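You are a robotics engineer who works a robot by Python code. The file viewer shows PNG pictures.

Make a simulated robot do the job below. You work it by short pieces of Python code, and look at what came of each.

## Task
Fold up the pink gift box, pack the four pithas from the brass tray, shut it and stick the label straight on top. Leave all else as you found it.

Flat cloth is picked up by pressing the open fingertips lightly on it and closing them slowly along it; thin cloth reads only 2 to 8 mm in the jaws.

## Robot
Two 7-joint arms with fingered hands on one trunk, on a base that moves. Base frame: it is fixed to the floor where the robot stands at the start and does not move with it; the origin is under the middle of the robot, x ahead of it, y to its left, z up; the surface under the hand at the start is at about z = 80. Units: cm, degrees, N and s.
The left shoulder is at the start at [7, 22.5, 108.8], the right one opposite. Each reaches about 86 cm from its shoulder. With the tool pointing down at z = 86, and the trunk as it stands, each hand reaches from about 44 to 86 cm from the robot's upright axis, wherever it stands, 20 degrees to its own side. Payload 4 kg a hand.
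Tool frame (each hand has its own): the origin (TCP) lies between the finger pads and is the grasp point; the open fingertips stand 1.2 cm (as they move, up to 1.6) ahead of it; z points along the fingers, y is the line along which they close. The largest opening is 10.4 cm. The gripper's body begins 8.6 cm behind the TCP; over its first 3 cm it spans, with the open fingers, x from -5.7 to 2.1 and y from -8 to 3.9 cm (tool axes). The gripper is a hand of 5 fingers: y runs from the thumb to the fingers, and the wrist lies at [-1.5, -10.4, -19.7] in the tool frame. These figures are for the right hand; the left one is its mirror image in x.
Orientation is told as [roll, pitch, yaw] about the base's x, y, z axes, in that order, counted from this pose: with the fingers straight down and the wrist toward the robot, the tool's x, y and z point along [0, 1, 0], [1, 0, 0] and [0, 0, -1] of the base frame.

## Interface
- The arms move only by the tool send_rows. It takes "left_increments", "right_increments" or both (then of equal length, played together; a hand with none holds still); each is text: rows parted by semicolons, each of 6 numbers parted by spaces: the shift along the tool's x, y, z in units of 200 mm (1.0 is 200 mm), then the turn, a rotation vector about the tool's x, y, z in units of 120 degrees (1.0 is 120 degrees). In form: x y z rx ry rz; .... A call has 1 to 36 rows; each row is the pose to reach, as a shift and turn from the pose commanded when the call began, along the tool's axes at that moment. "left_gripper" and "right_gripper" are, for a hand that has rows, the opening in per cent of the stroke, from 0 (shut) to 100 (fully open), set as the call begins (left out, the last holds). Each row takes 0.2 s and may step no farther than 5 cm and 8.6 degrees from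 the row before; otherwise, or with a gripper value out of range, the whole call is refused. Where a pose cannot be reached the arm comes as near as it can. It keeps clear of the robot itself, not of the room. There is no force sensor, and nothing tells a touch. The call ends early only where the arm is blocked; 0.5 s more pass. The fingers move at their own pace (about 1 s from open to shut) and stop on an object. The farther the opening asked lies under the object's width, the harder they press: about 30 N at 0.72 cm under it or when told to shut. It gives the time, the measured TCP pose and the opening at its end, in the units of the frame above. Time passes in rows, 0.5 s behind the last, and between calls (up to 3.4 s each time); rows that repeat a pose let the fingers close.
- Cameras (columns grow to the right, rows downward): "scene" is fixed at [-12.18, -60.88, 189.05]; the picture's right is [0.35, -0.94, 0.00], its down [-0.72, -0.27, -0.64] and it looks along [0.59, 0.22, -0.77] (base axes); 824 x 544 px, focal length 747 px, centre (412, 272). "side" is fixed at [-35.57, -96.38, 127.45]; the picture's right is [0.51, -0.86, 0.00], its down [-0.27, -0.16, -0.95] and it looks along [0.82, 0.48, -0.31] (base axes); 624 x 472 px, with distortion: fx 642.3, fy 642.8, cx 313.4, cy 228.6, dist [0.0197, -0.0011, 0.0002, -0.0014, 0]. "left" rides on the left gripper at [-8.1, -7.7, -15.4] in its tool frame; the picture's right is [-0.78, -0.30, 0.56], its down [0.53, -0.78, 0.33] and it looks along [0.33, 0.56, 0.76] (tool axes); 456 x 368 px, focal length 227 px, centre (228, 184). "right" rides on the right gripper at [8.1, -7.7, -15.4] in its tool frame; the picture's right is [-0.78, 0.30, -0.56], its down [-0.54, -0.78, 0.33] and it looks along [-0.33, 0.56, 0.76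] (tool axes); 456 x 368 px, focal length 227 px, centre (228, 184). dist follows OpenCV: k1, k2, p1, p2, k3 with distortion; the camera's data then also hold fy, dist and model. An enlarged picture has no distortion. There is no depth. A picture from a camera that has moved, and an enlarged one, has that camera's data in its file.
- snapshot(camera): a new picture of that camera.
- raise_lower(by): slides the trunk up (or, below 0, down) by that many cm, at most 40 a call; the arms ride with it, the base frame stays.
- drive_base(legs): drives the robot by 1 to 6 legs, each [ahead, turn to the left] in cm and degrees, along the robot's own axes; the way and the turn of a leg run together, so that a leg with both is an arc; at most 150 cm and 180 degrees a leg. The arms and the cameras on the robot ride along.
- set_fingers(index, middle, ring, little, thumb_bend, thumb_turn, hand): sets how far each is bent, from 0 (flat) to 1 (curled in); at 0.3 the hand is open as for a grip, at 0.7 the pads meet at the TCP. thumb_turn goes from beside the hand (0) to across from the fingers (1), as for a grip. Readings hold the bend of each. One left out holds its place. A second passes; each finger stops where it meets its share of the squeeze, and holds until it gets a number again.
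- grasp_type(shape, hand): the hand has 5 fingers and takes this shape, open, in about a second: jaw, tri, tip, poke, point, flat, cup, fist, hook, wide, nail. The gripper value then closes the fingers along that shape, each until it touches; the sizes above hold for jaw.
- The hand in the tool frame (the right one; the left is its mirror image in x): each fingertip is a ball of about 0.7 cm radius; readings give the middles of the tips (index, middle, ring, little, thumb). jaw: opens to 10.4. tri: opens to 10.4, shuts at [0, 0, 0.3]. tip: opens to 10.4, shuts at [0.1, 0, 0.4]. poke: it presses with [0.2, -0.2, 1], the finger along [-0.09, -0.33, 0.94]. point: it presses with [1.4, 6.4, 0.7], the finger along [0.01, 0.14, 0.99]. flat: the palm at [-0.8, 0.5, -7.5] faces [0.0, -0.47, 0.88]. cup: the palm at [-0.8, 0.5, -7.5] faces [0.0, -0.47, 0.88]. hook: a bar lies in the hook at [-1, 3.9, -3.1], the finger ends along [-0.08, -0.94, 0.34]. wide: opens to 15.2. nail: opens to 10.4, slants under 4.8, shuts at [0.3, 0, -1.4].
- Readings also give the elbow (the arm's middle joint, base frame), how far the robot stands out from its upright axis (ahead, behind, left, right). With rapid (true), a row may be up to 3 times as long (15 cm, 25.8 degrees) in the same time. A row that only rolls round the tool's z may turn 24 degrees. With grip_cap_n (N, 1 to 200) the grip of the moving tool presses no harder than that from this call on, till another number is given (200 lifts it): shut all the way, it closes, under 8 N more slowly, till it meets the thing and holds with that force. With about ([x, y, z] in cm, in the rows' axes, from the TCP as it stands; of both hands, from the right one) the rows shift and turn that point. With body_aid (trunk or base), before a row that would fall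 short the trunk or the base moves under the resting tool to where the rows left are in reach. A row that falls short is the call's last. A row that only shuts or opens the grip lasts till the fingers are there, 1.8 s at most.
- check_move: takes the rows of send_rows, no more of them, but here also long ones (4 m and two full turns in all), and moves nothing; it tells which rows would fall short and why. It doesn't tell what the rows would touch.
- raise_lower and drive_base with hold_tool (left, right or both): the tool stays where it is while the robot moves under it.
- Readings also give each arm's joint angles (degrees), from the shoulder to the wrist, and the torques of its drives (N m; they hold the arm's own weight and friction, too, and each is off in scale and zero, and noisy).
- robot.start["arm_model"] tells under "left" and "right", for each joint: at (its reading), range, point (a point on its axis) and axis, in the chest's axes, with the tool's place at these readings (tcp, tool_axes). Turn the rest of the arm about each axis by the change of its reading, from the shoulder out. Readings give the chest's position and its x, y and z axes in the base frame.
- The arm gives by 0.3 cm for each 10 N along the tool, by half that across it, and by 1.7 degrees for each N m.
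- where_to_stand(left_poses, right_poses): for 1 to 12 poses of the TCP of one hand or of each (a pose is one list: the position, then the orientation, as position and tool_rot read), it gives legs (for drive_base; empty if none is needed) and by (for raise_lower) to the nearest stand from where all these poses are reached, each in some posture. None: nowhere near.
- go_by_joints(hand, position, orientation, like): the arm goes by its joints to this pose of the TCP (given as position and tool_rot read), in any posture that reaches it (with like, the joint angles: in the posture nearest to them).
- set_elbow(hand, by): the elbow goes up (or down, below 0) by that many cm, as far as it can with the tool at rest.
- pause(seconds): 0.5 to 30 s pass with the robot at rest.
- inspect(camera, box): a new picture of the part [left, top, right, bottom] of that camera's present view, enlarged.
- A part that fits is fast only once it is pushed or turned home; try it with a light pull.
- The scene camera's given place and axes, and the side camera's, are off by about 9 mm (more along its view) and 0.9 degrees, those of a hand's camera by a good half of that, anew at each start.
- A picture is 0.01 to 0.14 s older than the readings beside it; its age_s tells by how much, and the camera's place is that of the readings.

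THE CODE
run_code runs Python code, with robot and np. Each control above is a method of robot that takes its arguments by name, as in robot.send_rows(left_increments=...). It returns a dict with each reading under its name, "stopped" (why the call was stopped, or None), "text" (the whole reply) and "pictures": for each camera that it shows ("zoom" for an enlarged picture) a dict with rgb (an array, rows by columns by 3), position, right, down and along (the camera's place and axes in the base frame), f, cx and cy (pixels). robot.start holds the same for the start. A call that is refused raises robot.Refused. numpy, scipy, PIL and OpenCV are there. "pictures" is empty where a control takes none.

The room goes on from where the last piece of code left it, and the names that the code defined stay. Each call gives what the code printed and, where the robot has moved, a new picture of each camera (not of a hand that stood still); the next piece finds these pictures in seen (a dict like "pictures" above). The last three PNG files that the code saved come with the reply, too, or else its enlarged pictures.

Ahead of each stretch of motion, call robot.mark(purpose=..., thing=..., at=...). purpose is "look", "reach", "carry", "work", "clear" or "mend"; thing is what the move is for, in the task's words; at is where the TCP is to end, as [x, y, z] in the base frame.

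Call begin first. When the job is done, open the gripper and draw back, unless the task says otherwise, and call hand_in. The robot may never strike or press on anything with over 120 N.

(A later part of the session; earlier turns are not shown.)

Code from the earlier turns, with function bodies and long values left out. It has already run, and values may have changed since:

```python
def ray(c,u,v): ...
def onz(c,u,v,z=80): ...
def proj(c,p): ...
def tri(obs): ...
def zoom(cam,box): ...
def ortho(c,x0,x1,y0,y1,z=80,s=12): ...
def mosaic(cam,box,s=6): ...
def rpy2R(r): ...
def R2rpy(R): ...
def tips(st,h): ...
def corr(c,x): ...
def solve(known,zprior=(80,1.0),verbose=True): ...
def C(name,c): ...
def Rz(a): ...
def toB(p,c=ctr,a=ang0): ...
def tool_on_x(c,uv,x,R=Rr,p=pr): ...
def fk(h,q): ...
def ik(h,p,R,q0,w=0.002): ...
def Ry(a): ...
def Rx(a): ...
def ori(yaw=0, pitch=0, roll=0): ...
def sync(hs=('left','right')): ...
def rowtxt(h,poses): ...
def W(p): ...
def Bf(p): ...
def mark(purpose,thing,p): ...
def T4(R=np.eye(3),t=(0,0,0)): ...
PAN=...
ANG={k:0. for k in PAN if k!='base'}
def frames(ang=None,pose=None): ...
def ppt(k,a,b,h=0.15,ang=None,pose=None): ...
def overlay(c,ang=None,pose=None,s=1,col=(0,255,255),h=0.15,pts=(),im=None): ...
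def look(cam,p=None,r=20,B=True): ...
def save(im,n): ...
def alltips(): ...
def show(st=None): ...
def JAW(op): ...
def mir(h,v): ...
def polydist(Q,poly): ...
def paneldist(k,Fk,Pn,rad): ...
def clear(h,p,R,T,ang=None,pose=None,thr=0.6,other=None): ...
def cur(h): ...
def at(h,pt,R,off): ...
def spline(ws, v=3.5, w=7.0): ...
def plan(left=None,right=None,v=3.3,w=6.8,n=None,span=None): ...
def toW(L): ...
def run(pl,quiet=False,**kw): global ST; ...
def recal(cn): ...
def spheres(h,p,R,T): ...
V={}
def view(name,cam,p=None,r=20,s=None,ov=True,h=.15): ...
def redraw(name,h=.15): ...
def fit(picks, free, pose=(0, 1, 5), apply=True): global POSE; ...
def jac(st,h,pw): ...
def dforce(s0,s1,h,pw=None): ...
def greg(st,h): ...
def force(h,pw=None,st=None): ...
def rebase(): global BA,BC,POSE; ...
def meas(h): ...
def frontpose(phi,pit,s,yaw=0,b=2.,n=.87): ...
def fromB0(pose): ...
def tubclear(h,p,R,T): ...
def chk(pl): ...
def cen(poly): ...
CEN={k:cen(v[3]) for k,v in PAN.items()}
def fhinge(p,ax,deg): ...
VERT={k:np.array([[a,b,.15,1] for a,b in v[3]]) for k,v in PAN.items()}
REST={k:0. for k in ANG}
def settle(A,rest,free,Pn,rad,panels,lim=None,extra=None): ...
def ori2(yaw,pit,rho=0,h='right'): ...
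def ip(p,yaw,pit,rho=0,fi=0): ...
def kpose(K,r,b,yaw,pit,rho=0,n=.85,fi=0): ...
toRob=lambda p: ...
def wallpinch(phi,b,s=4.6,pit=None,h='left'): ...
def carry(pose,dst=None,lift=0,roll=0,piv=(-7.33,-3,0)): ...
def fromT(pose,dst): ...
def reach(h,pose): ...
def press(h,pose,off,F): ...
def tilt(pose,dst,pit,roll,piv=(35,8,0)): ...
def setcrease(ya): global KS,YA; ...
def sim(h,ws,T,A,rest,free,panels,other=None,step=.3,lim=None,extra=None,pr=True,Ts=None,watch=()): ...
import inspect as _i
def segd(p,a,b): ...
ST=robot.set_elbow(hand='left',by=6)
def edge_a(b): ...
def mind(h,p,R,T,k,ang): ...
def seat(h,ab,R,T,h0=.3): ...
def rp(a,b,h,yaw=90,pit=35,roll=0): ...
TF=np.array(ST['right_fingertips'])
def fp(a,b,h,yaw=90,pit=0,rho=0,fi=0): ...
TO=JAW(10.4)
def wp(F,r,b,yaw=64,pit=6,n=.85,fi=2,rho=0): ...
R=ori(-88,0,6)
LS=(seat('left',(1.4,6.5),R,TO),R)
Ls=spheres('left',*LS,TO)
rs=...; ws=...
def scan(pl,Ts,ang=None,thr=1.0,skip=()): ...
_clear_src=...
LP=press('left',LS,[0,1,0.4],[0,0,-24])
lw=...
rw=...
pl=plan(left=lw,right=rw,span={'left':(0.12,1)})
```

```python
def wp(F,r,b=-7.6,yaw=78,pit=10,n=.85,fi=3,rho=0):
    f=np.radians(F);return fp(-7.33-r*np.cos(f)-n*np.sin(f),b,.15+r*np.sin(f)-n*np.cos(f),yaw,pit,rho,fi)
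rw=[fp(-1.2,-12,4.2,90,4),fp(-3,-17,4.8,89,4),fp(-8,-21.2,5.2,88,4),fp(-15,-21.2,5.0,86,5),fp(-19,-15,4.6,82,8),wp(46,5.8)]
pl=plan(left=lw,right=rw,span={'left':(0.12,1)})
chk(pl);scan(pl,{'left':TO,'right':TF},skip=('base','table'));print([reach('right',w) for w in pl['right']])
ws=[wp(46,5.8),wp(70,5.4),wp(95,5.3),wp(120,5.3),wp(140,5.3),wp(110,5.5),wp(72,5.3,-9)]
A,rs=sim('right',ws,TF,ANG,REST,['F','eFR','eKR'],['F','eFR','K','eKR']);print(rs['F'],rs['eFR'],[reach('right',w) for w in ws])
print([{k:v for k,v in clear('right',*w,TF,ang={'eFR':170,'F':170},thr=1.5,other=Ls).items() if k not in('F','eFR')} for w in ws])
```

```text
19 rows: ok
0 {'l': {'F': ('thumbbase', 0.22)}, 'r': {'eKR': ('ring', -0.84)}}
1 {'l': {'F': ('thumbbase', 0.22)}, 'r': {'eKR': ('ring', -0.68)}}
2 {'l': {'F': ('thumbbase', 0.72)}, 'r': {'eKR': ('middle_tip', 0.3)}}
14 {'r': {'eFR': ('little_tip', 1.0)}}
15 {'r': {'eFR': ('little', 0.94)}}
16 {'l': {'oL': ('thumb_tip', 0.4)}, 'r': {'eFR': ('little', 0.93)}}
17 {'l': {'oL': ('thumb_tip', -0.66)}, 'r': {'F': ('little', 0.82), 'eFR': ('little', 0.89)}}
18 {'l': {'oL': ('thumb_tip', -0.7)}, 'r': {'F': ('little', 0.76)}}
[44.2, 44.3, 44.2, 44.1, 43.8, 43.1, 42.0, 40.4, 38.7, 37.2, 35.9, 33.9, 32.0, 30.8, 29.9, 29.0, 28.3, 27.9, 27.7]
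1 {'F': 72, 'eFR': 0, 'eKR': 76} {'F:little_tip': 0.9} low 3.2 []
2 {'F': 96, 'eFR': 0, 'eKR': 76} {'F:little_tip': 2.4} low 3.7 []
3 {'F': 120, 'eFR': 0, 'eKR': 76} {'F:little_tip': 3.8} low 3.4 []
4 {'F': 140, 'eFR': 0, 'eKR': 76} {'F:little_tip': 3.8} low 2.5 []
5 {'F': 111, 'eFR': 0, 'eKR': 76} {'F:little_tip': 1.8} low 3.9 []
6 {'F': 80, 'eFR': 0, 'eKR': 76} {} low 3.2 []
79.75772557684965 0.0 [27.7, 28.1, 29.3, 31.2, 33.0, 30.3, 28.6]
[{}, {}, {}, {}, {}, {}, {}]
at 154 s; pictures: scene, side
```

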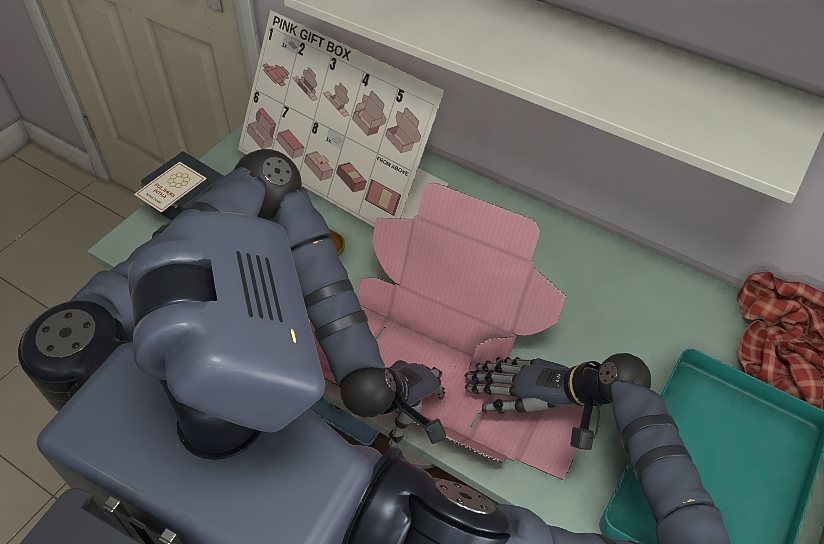

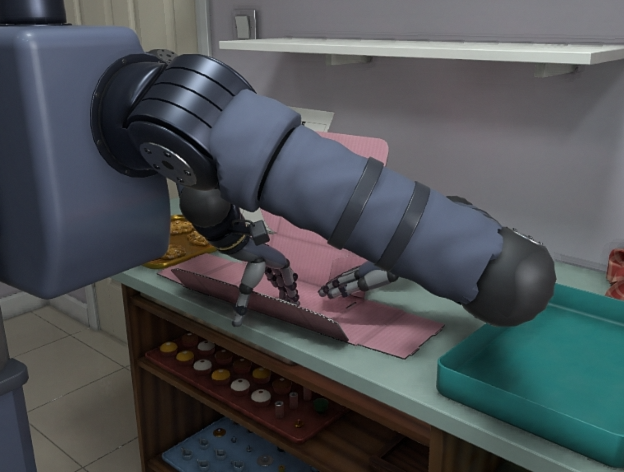

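```python
mark('reach','front wall of the pink gift box',rw[-1][0]);run(pl);print(force('left'),Bf(ST['left_elbow']),Bf(ST['right_elbow']))
view('a','scene',[0,-4,6],r=17);view('b','left');view('c','right')
```

```text
t 159.8 stopped None
left B [1.55 6.83 1.41] rpy [  7.2  -0.4 -88.2] err [ 0.2  -0.43  1.42] [-3.1 -1.4 -0.2] open 9.65 jaw [0.3, 0.29, 0.3, 0.3, 0.35, 0.97]
   tips [[1.22, 0.78, 1.2], [2.93, 0.72, 1.42], [4.41, 1.1, 1.84], [5.82, 1.25, 3.84], [1.37, 12.74, 1.3]]
   q [92.0, 32.4, -124.1, 105.7, 90.6, -20.1, -23.3] tau [6.14, -0.94, -2.32, -1.54, -0.4, -2.46, -0.21]
right B [-18.83 -12.89  -0.62] rpy [-0.2 -9.7 78. ] err [-0.21  0.    0.09] [-0.3 -0.1  0. ] open 9.6 flat [0.0, 0.0, 0.01, 0.03, 0.7, 0.0]
   tips [[-18.12, -3.71, 3.47], [-15.62, -3.18, 3.01], [-13.81, -4.73, 3.0], [-12.24, -7.5, 3.99], [-21.8, -7.31, 4.94]]
   q [10.3, 77.6, -60.1, 136.8, 65.7, -25.1, -30.2] tau [3.83, 14.46, 2.92, 2.64, 0.37, 1.03, -0.15]
(array([ -0.5,   5.8, -19.3]), array([-0.89, -2.76,  1.14, -0.32,  0.01, -0.18, -0.05])) [-8.50572559 41.86234378 37.70460014] [-33.18821196 -51.53848794  29.20460014]
at 164 s; pictures: scene, right, left, side, a.png, b.png, c.png
```

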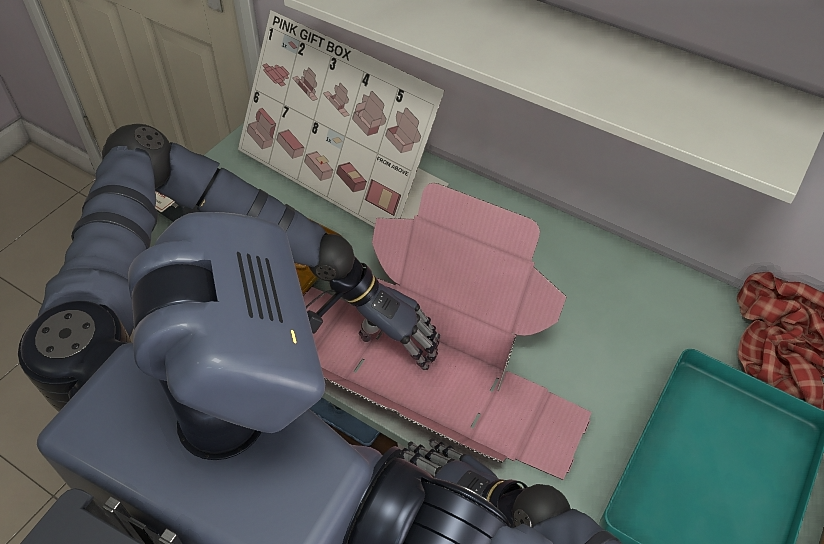

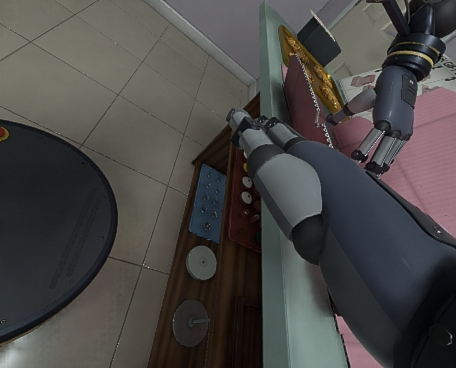

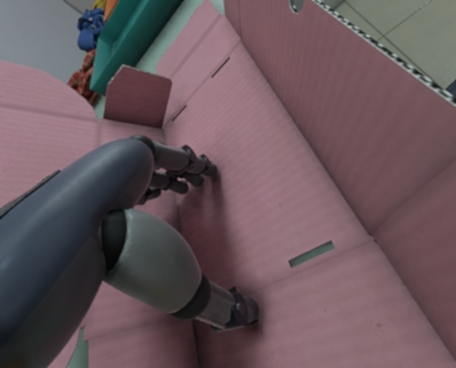

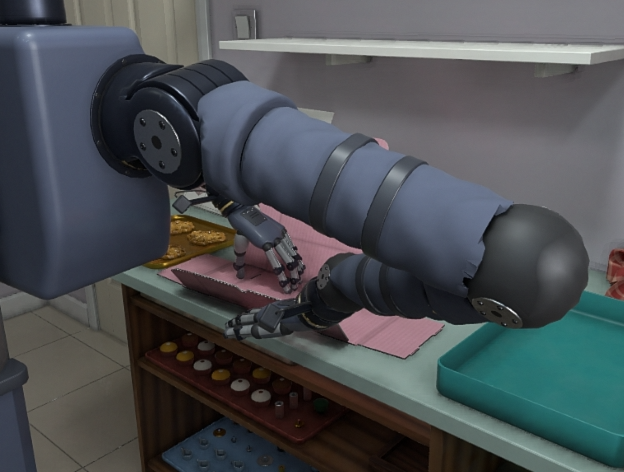

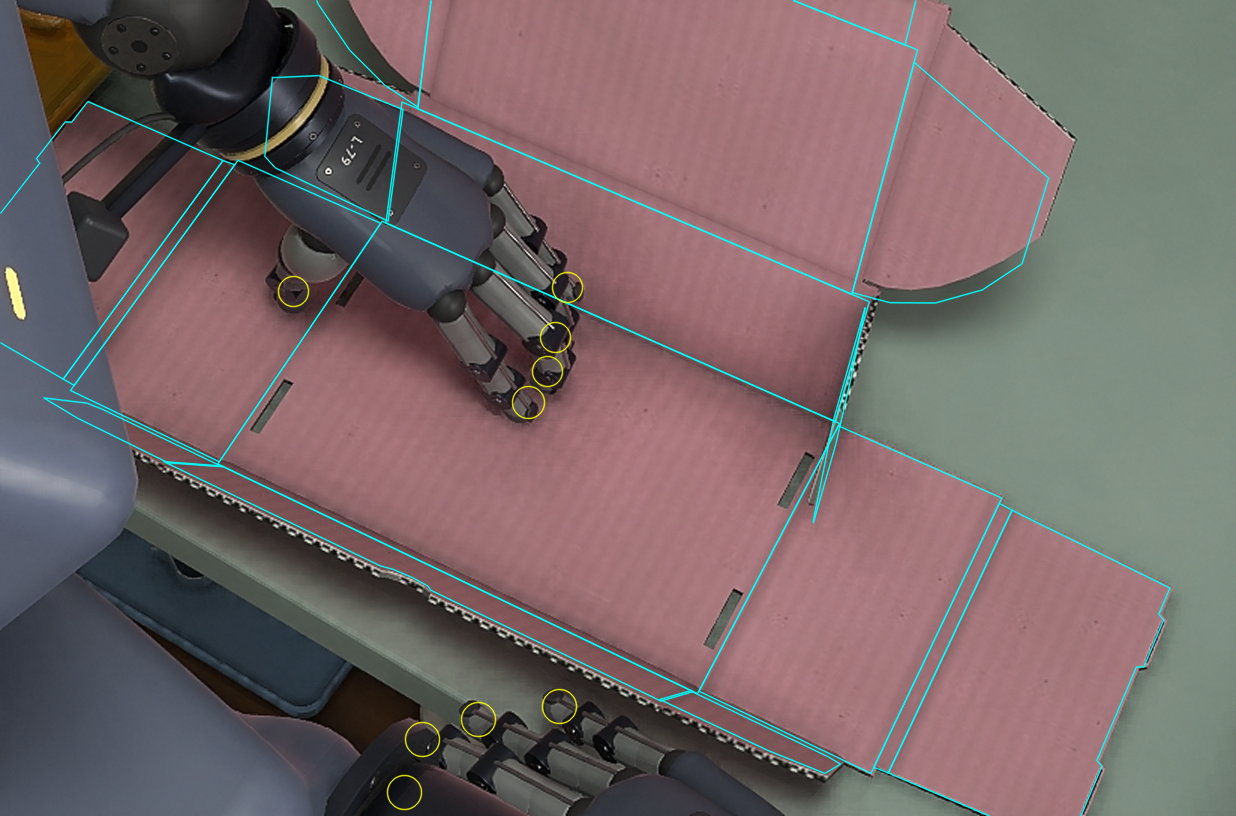

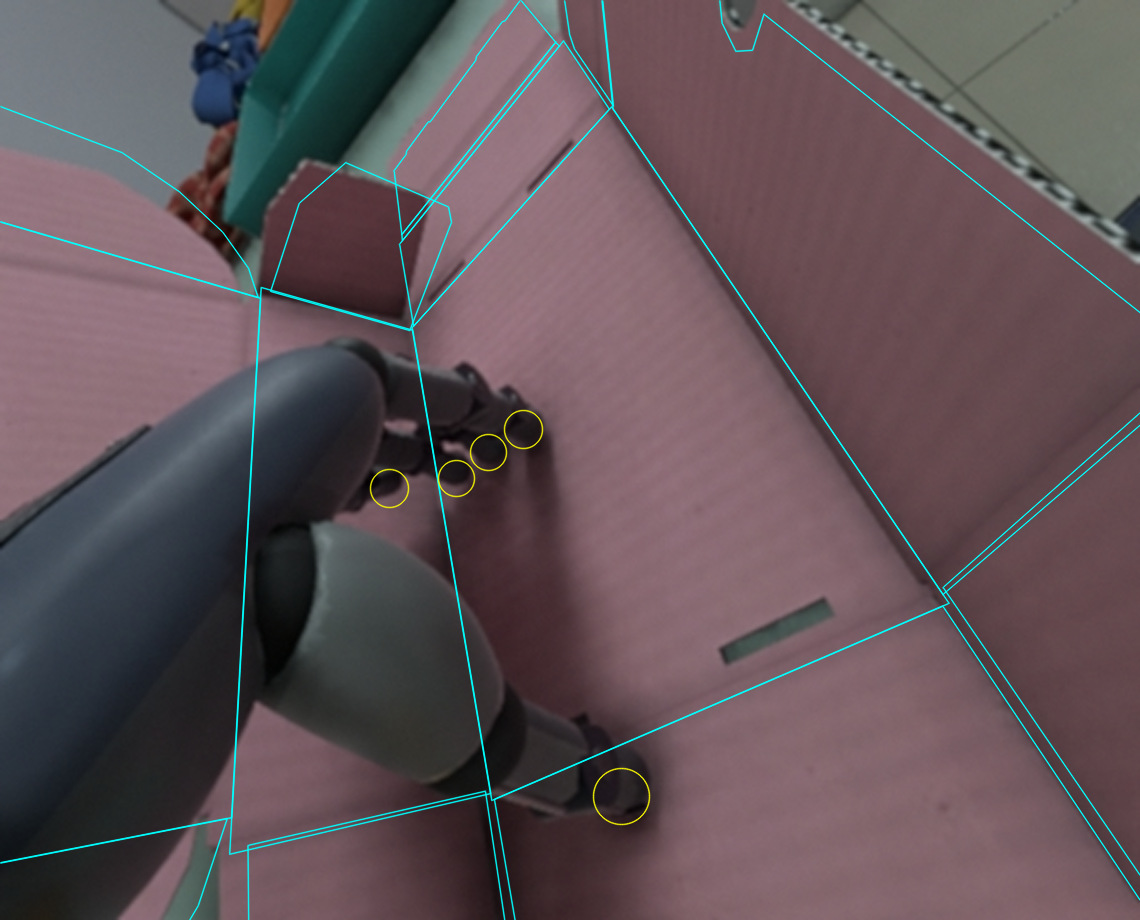

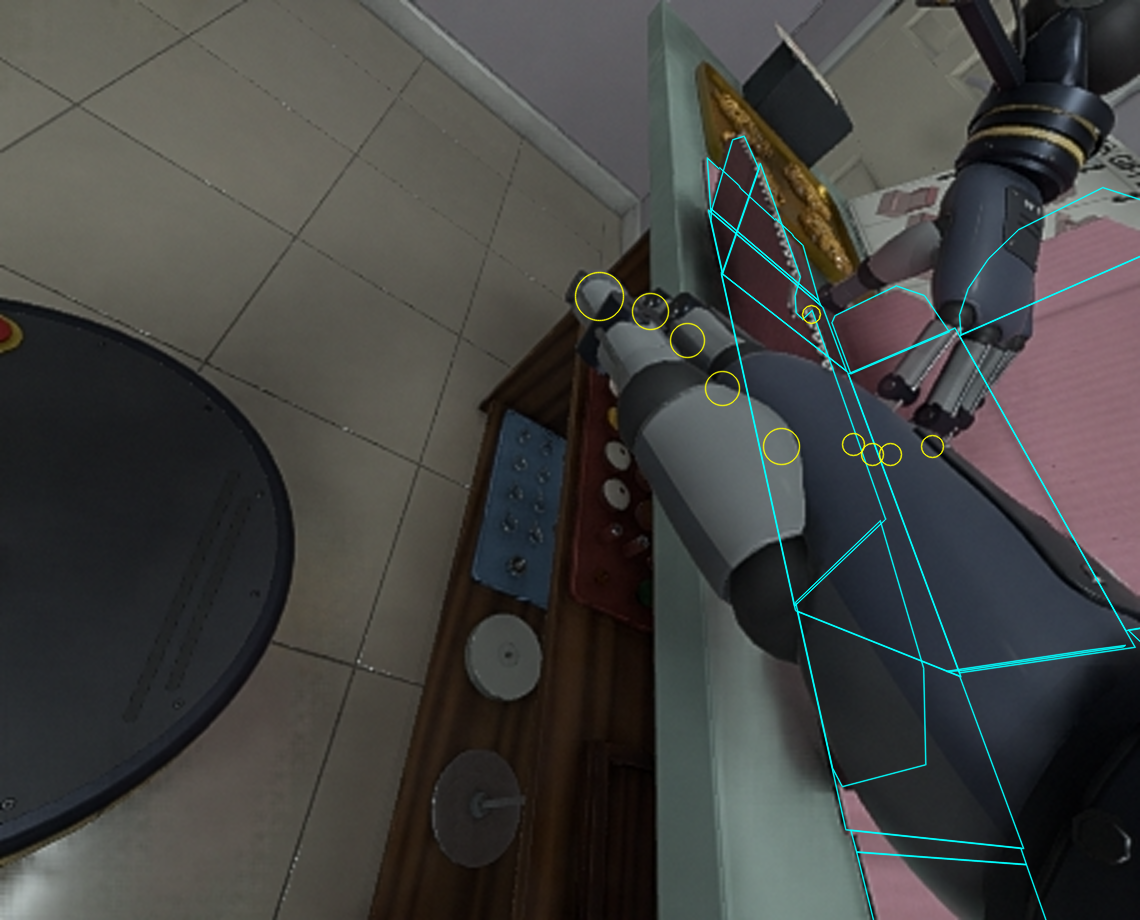

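```python
fit([('a','wR',(25.43,-17),(1075,139)),('a','lid',(28.45,-10.5),(949,8)),('a','eKR',(14.3,-11.2,.15),(876,299)),('a','eKR',(7.9,-17.97,.15),(813,503)),('b','eKR',(12.72,-17.97,.15),(303,160)),('a','eFR',(-12.78,-17.97,.15),(826,778)),('a','F',(-14.57,-1.15,.15),(432,596)),('a','iR',(6.5,-27.03),(1169,588)),('a','oR',(-7.2,-19.17),(872,775)),('a','oR',(7.2,-19.17),(1002,497)),('a','base',(-5.25,10.9),(256,432)),('a','base',(-2.3,10.9),(287,382))],['K','lid','eKR','F'])
```

```text
pose [-0.1  -0.08  0.    0.    0.   -0.04] {'K': 66.4, 'lid': 0.6, 'eKR': 78.9, 'F': 56.9} res [0.06 0.03 0.16 0.07 0.74 0.05 0.09 0.12 0.   0.11 0.11 0.08]
at 164 s; pictures: none, as the robot has not moved
```

```python
rebase();REST.update(K=70,eKR=79);Ls=spheres('left',*meas('left'),TO)
ws=[wp(70,5.4)+(2.2,),wp(95,5.3,rho=-4)+(2.2,),wp(120,5.3,rho=-8)+(2.0,),wp(136,5.3,rho=-10)+(1.5,),wp(148,5.3,rho=-10)+(1.2,)]
A,rs=sim('right',[cur('right')]+ws,TF,ANG,REST,['F','eFR'],['F','eFR','K','eKR'],other=Ls)
pl=plan(right=ws)
if chk(pl) and 144<A['F']<152:
    mark('work','front wall of the pink gift box',ws[-1][0]);run(pl);print(force('right'),force('left'))
    ANG['F']=148;view('a','scene',[-3,-2,3],r=13);view('b','left');view('c','side',[-3,-2,3],r=14)
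```

```text
box [ 50.16 -40.19  79.79] -6.78
1 {'F': 72, 'eFR': 0} {'F:little_tip': 0.9} low 3.2 []
2 {'F': 97, 'eFR': 0} {'F:little_tip': 2.4} low 4.0 []
3 {'F': 121, 'eFR': 0} {'F:little_tip': 3.8} low 3.9 []
4 {'F': 136, 'eFR': 0} {'F:little_tip': 3.8} low 3.3 []
5 {'F': 148, 'eFR': 1} {'F:little_tip': 3.8} low 2.6 []
6 rows: ok
t 168.2 stopped None
left B [1.59 6.62 1.47] rpy [  7.4  -0.6 -88.2] err [ 0.14 -0.72  1.48] [-3.2 -1.6 -0.3] open 9.08 jaw [0.31, 0.3, 0.3, 0.3, 0.38, 0.97]
   tips [[1.2, 0.65, 1.29], [2.95, 0.8, 1.27], [4.44, 0.89, 1.93], [5.84, 1.05, 3.93], [1.33, 12.22, 1.28]]
   q [92.0, 32.4, -124.1, 105.8, 90.2, -19.9, -22.9] tau [5.35, -0.76, -3.99, -1.88, -0.48, -3.47, -0.13]
right B [-11.08 -12.08   0.49] rpy [ 8.5 -9.8 72.3] err [-0.13  0.1   0.33] [ 0.1 -0.5  0.4] open 9.6 flat [0.0, 0.0, 0.01, 0.0, 0.7, 0.0]
   tips [[-9.08, -3.17, 4.74], [-6.64, -2.8, 3.95], [-4.98, -4.47, 3.62], [-3.15, -7.2, 5.03], [-12.78, -6.56, 6.61]]
   q [21.8, 68.3, -55.7, 124.9, 87.5, -38.3, -35.0] tau [7.62, 12.32, 5.3, 0.96, 0.3, 1.28, 0.12]
(array([ 2.4, -2.1,  2.8]), array([-0.07,  3.02, -0.74, -1.82,  0.21,  0.17,  0.25])) (array([ -2. ,   9.7, -20.2]), array([-0.82, -3.77,  1.37, -0.56, -0.06, -0.23,  0.05]))
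at 173 s; pictures: scene, right, side, a.png, b.png, c.png
```

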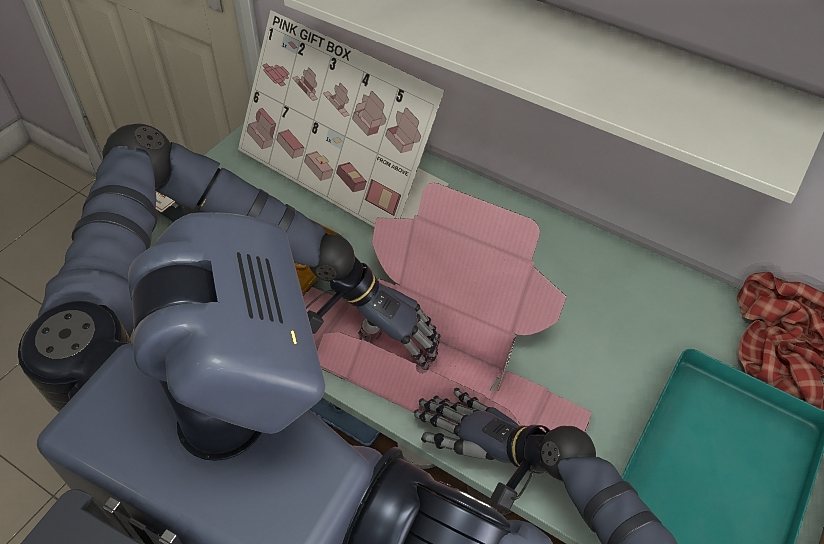

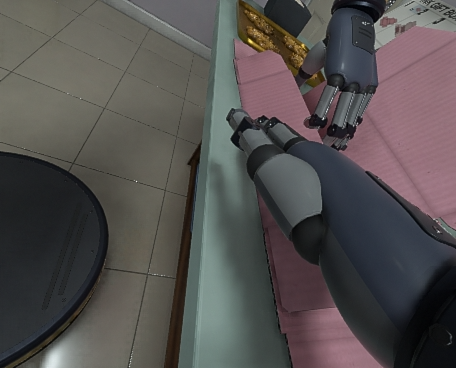

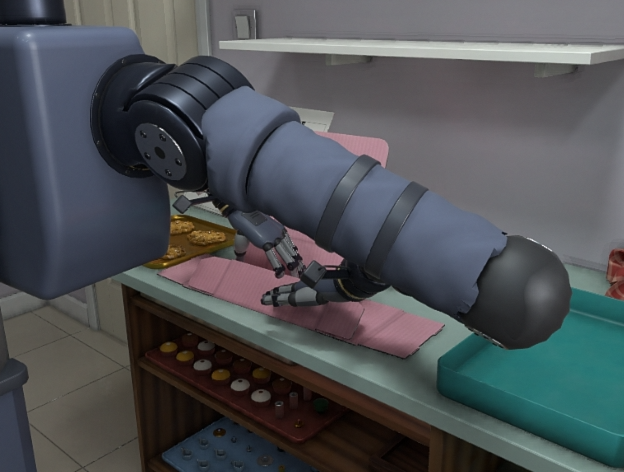

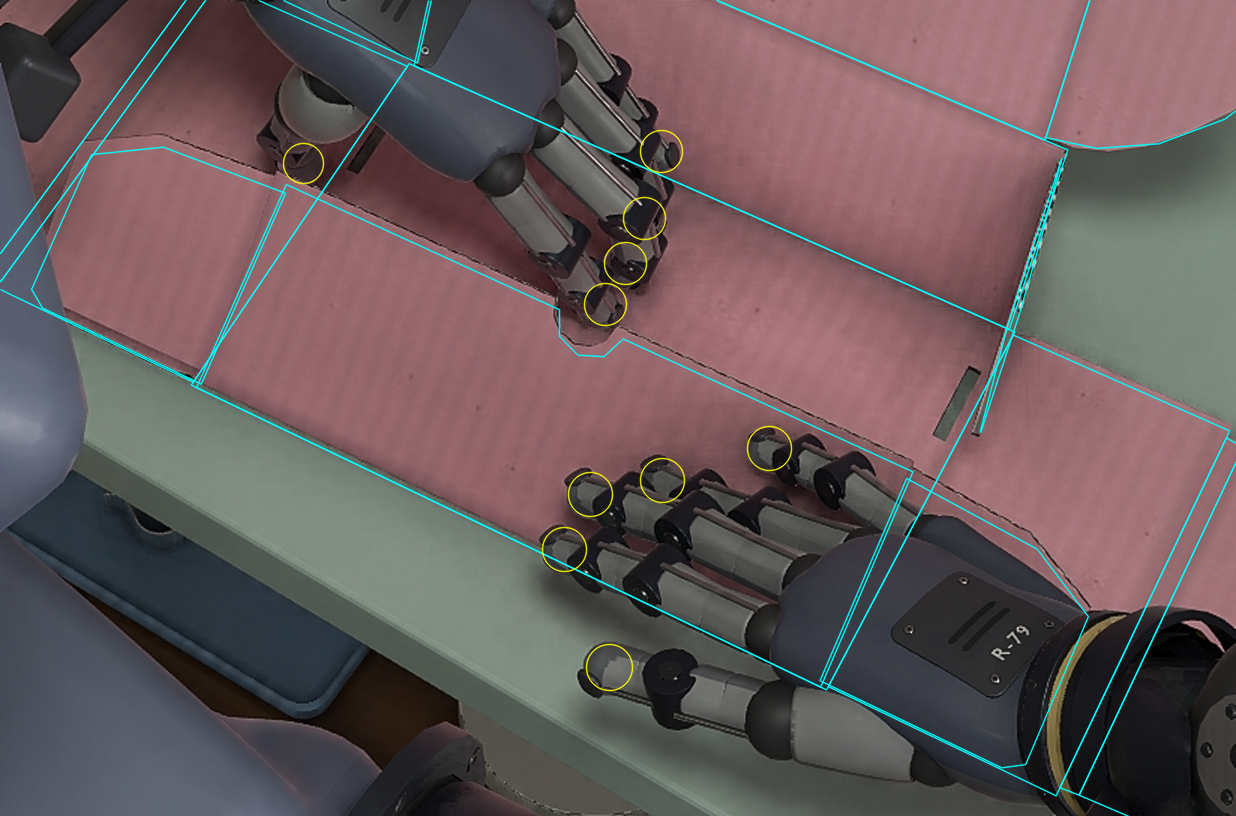

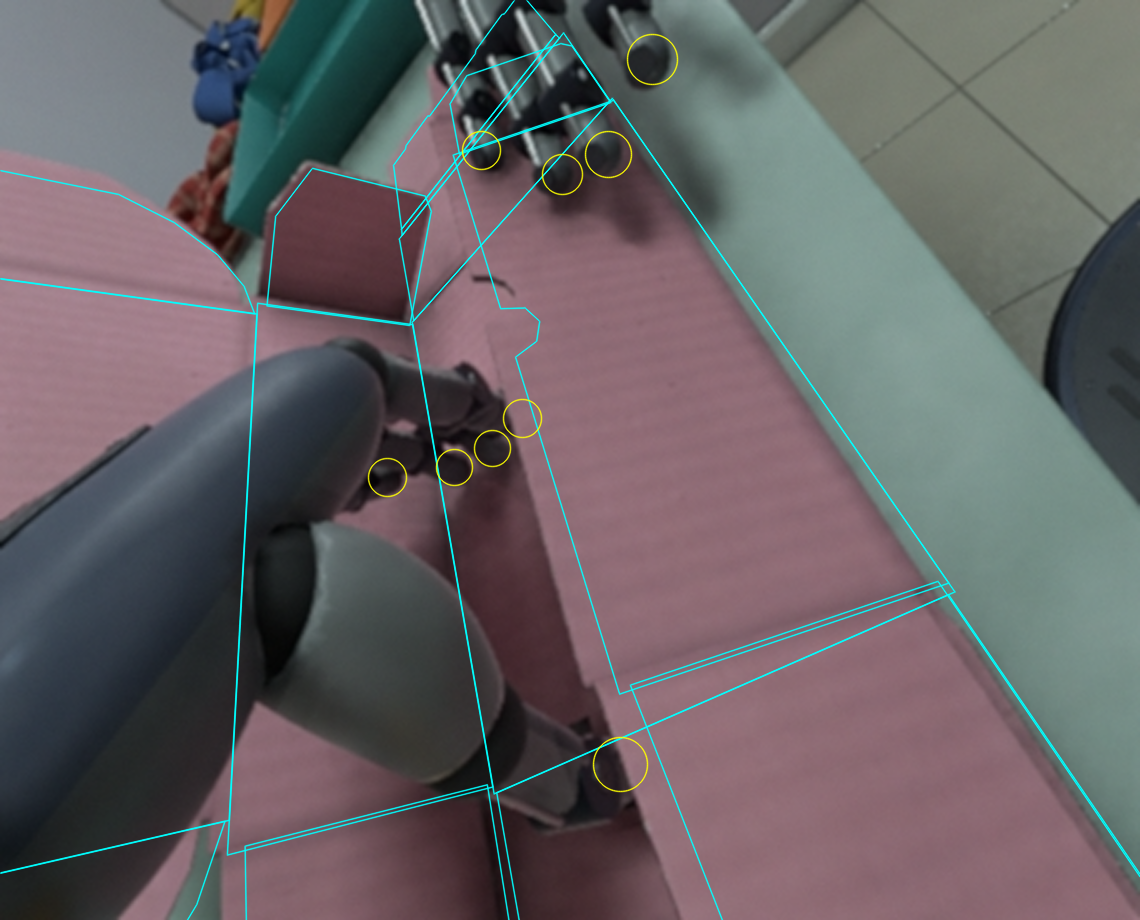

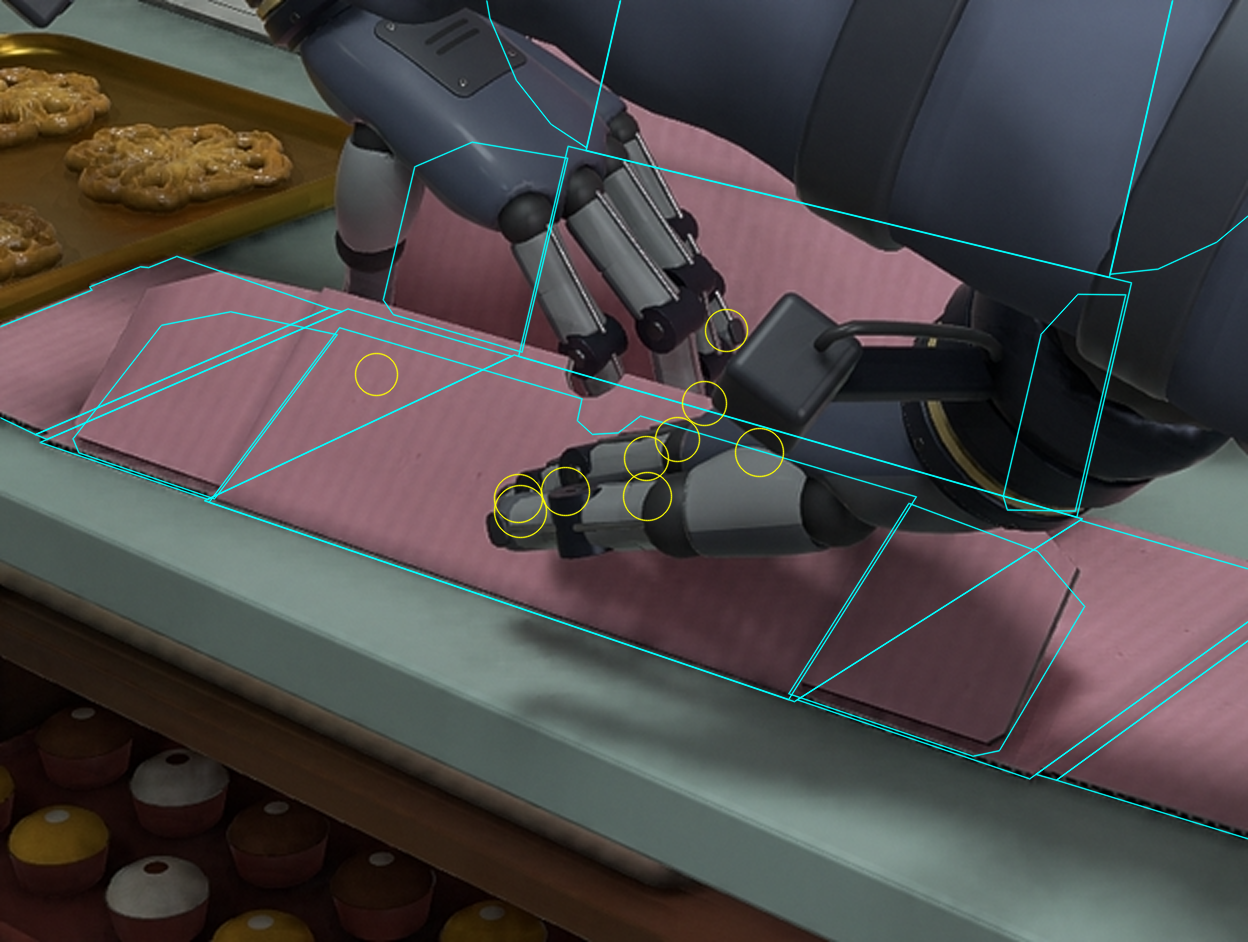

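```python
fit([('c','F',(-14.57,11.3,0),(323,289)),('c','F',(-14.57,1.15,0),(567,357)),('c','F',(-14.57,-1.15,0),(626,376)),('a','F',(-14.57,-11.3,.15),(913,461)),('a','F',(-14.57,-1.15,.15),(621,327)),('a','F',(-14.57,11.3,.15),(279,171)),('b','F',(-14.57,11.3,0),(583,686)),('a','oR',(7.2,-19.17),(1229,428))],['F'],pose=(),apply=False)
fit([('c','F',(-14.57,11.3,0),(323,289)),('c','F',(-14.57,1.15,0),(567,357)),('c','F',(-14.57,-1.15,0),(626,376)),('a','F',(-14.57,-11.3,.15),(913,461)),('a','F',(-14.57,-1.15,.15),(621,327)),('a','F',(-14.57,11.3,.15),(279,171)),('b','F',(-14.57,11.3,0),(583,686)),('a','oR',(7.2,-19.17),(1229,428))],['F'],apply=False)
```

```text
pose [0. 0. 0. 0. 0. 0.] {'F': 139.4} res [0.54 0.59 0.53 0.44 0.45 0.45 0.67 0.05]
pose [ 0.64 -0.04  0.    0.    0.   -0.75] {'F': 133.6} res [0.13 0.07 0.01 0.2  0.13 0.07 0.14 0.38]
at 173 s; pictures: none, as the robot has not moved
```

```python
def T3(*obs):
    p,r=tri([(V[n][0],u/V[n][1],v/V[n][1]) for n,u,v in obs]);return Bf(p).round(2),r
for o in ([('c',323,289),('a',279,171),('b',583,686)],[('c',567,357),('a',555,296)],[('c',626,376),('a',621,327),('b',487,328)],[('c',210,492),('a',197,379)],[('c',218,272),('a',162,134)],[('c',149,289),('a',84,142)],[('c',1078,569),('a',1090,608)]):
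    p,r=T3(*o);print(p,r,np.hypot(p[0]+7.33,p[2]-.15).round(2),np.degrees(np.arctan2(p[2]-.15,-7.33-p[0])).round(1))
```

```text
[-1.7  11.27  5.56] [0.13, 0.07, 0.13] 7.81 136.1
[-1.75  1.12  5.58] [0.07, 0.07] 7.79 135.8
[-0.89 -0.56  4.59] [0.45, 0.5, 0.31] 7.82 145.4
[-7.19 11.36  0.44] [0.01, 0.01] 0.32 115.8
[-2.26 15.44  5.36] [0.11, 0.11] 7.27 134.2
[-3.22 17.84  4.52] [0.03, 0.03] 6.0 133.2
[ -3.12 -18.01   4.34] [0.01, 0.01] 5.94 135.1
at 173 s; pictures: none, as the robot has not moved
```

```python
HA=7.03
PAN['base']=(None,None,None,[(-HA,-11.5),(HA,-11.5),(HA,11.5),(-HA,11.5)])
PAN['F']=('base',(-HA,0),(0,1,0),[(-HA,-11.3),(-HA,11.3)]+PAN['F'][3][2:])
PAN['K']=('base',(HA,0),(0,-1,0),[(HA,-11.3),(HA,11.3)]+PAN['K'][3][2:])
for k in ('base','F','K'): CEN[k]=cen(PAN[k][3]);VERT[k]=np.array([[a,b,.15,1] for a,b in PAN[k][3]])
fit([('c','F',(-14.57,11.3,0),(323,289)),('c','F',(-14.57,1.15,0),(567,357)),('c','F',(-14.57,-1.15,0),(626,376)),('a','F',(-14.57,-11.3,.15),(913,461)),('a','F',(-14.57,-1.15,.15),(621,327)),('a','F',(-14.57,11.3,.15),(279,171)),('b','F',(-14.57,11.3,0),(583,686)),('a','oR',(7.2,-19.17),(1229,428)),('a','lid',(14.7,-10.5),(1047,138)),('a','eKR',(7.9,-17.97,.15),(976,434)),('b','eKR',(12.72,-17.97,.15),(309,162)),('a','base',(2.3,-10.9),(939,438)),('a','base',(5.25,-10.9),(975,369))],['F','K','eKR'])
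redraw('a');redraw('c')
```

```text
pose [ 0.03 -0.03  0.    0.    0.    0.02] {'F': 135.2, 'K': 66.6, 'eKR': 80.0} res [0.09 0.07 0.1  0.04 0.07 0.04 0.17 0.09 0.17 0.08 0.02 0.05 0.03]
at 173 s; pictures: a.png, c.png
```

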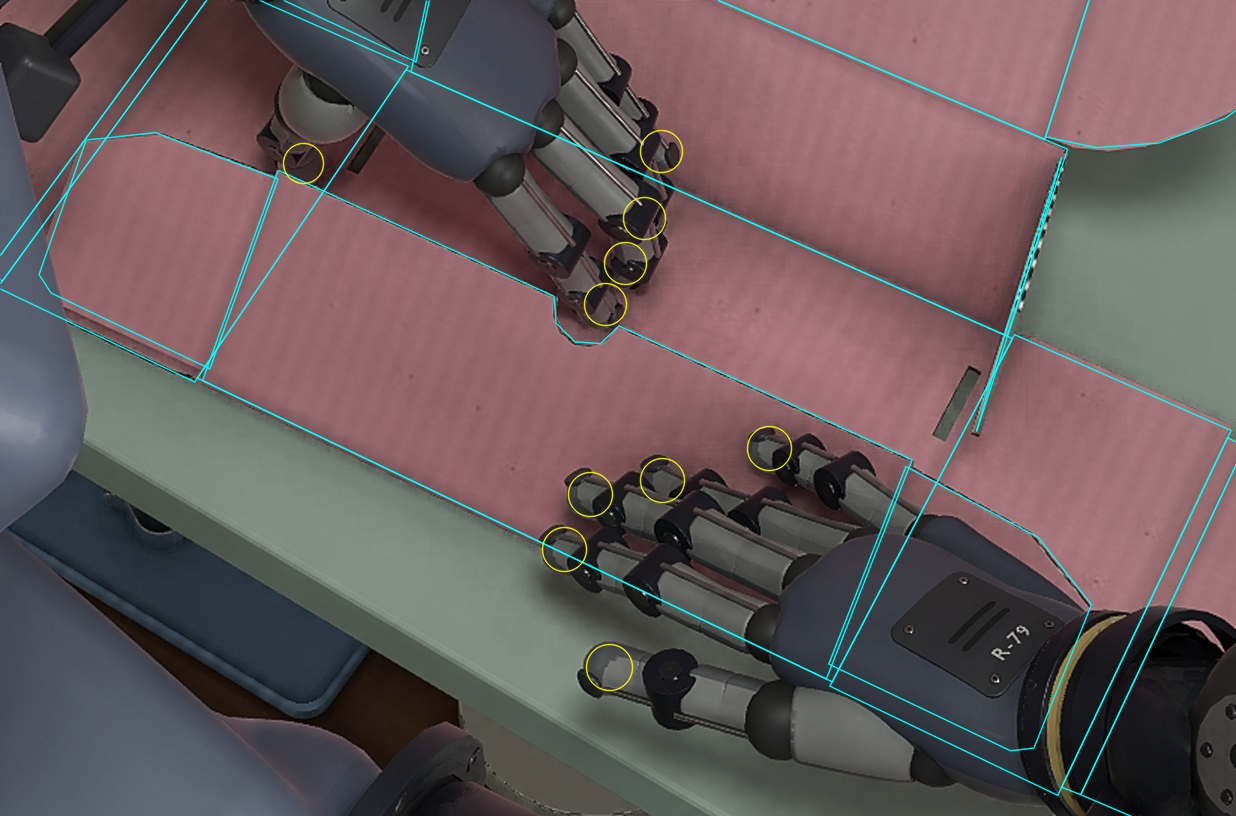

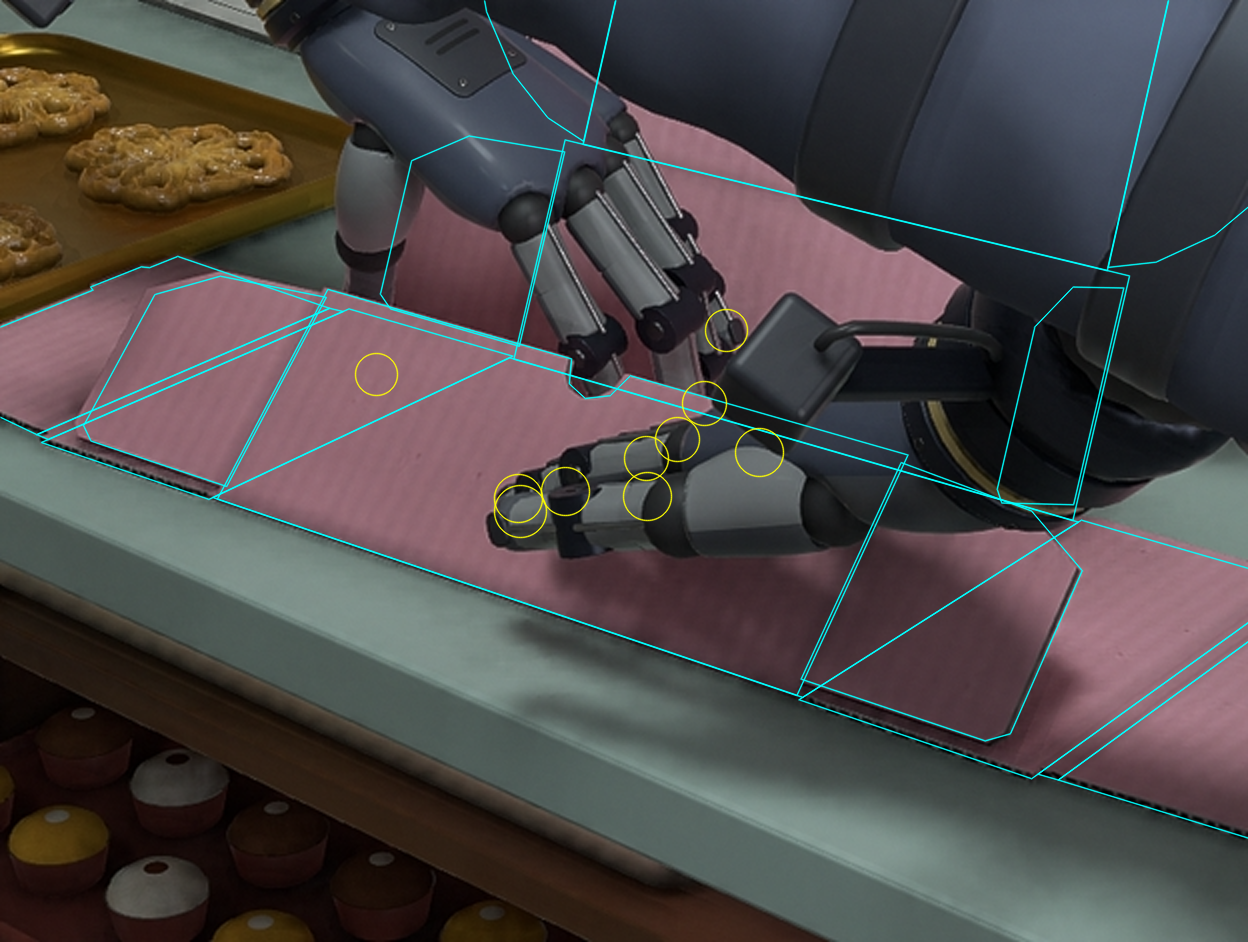

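```python
for k in ('eFL','eKL','eFR','eKR'):
    par,p,ax,poly=PAN[k];poly=[(np.sign(a)*7.27 if abs(a)==7.5 else (np.sign(a)*7.67 if abs(a)==7.9 else a),b) for a,b in poly];PAN[k]=(par,p,ax,poly);CEN[k]=cen(poly);VERT[k]=np.array([[a,b,.15,1] for a,b in poly])
p,R=cur('right');pl=plan(right=[(p+[.8,0,-1.0],R,.8)])
mark('work','front wall of the pink gift box',pl['right'][-1][0]);run(pl);print(force('right'),force('left'))
ANG['F']=148;view('a','scene',[-3,-2,3],r=13);view('c','side',[-3,-2,3],r=14)
```

```text
t 175.4 stopped None
left B [1.57 6.59 1.47] rpy [  7.4  -0.7 -88.1] err [ 0.12 -0.76  1.48] [-3.3 -1.6 -0.2] open 9.33 jaw [0.31, 0.3, 0.3, 0.3, 0.36, 0.97]
   tips [[1.18, 0.62, 1.3], [2.93, 0.77, 1.29], [4.43, 0.86, 1.94], [5.83, 1.02, 3.94], [1.42, 12.26, 1.27]]
   q [91.9, 32.5, -124.1, 105.7, 90.2, -19.7, -23.1] tau [5.64, -0.96, -4.03, -1.51, -0.39, -3.62, -0.12]
right B [-10.42 -12.07  -0.29] rpy [  7.7 -10.9  72.5] err [-0.28  0.11  0.55] [ 0.9 -1.6  0.5] open 9.6 flat [0.0, 0.0, 0.0, 0.0, 0.7, 0.0]
   tips [[-8.52, -3.22, 4.12], [-6.06, -2.83, 3.38], [-4.61, -4.4, 3.32], [-2.32, -7.1, 5.23], [-12.25, -6.64, 5.87]]
   q [21.2, 67.2, -55.7, 122.9, 88.8, -37.3, -38.2] tau [6.99, 12.09, 5.05, -0.29, 0.01, 1.27, 0.5]
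(array([ 2.8, -1.7,  0.5]), array([-0.42,  2.81, -0.64, -2.56,  0.09,  0.22,  0.67])) (array([ -3.2,  10.8, -18.9]), array([-0.62, -4.17,  1.38, -0.6 , -0.05, -0.25,  0.04]))
at 179 s; pictures: scene, right, left, side, a.png, c.png
```

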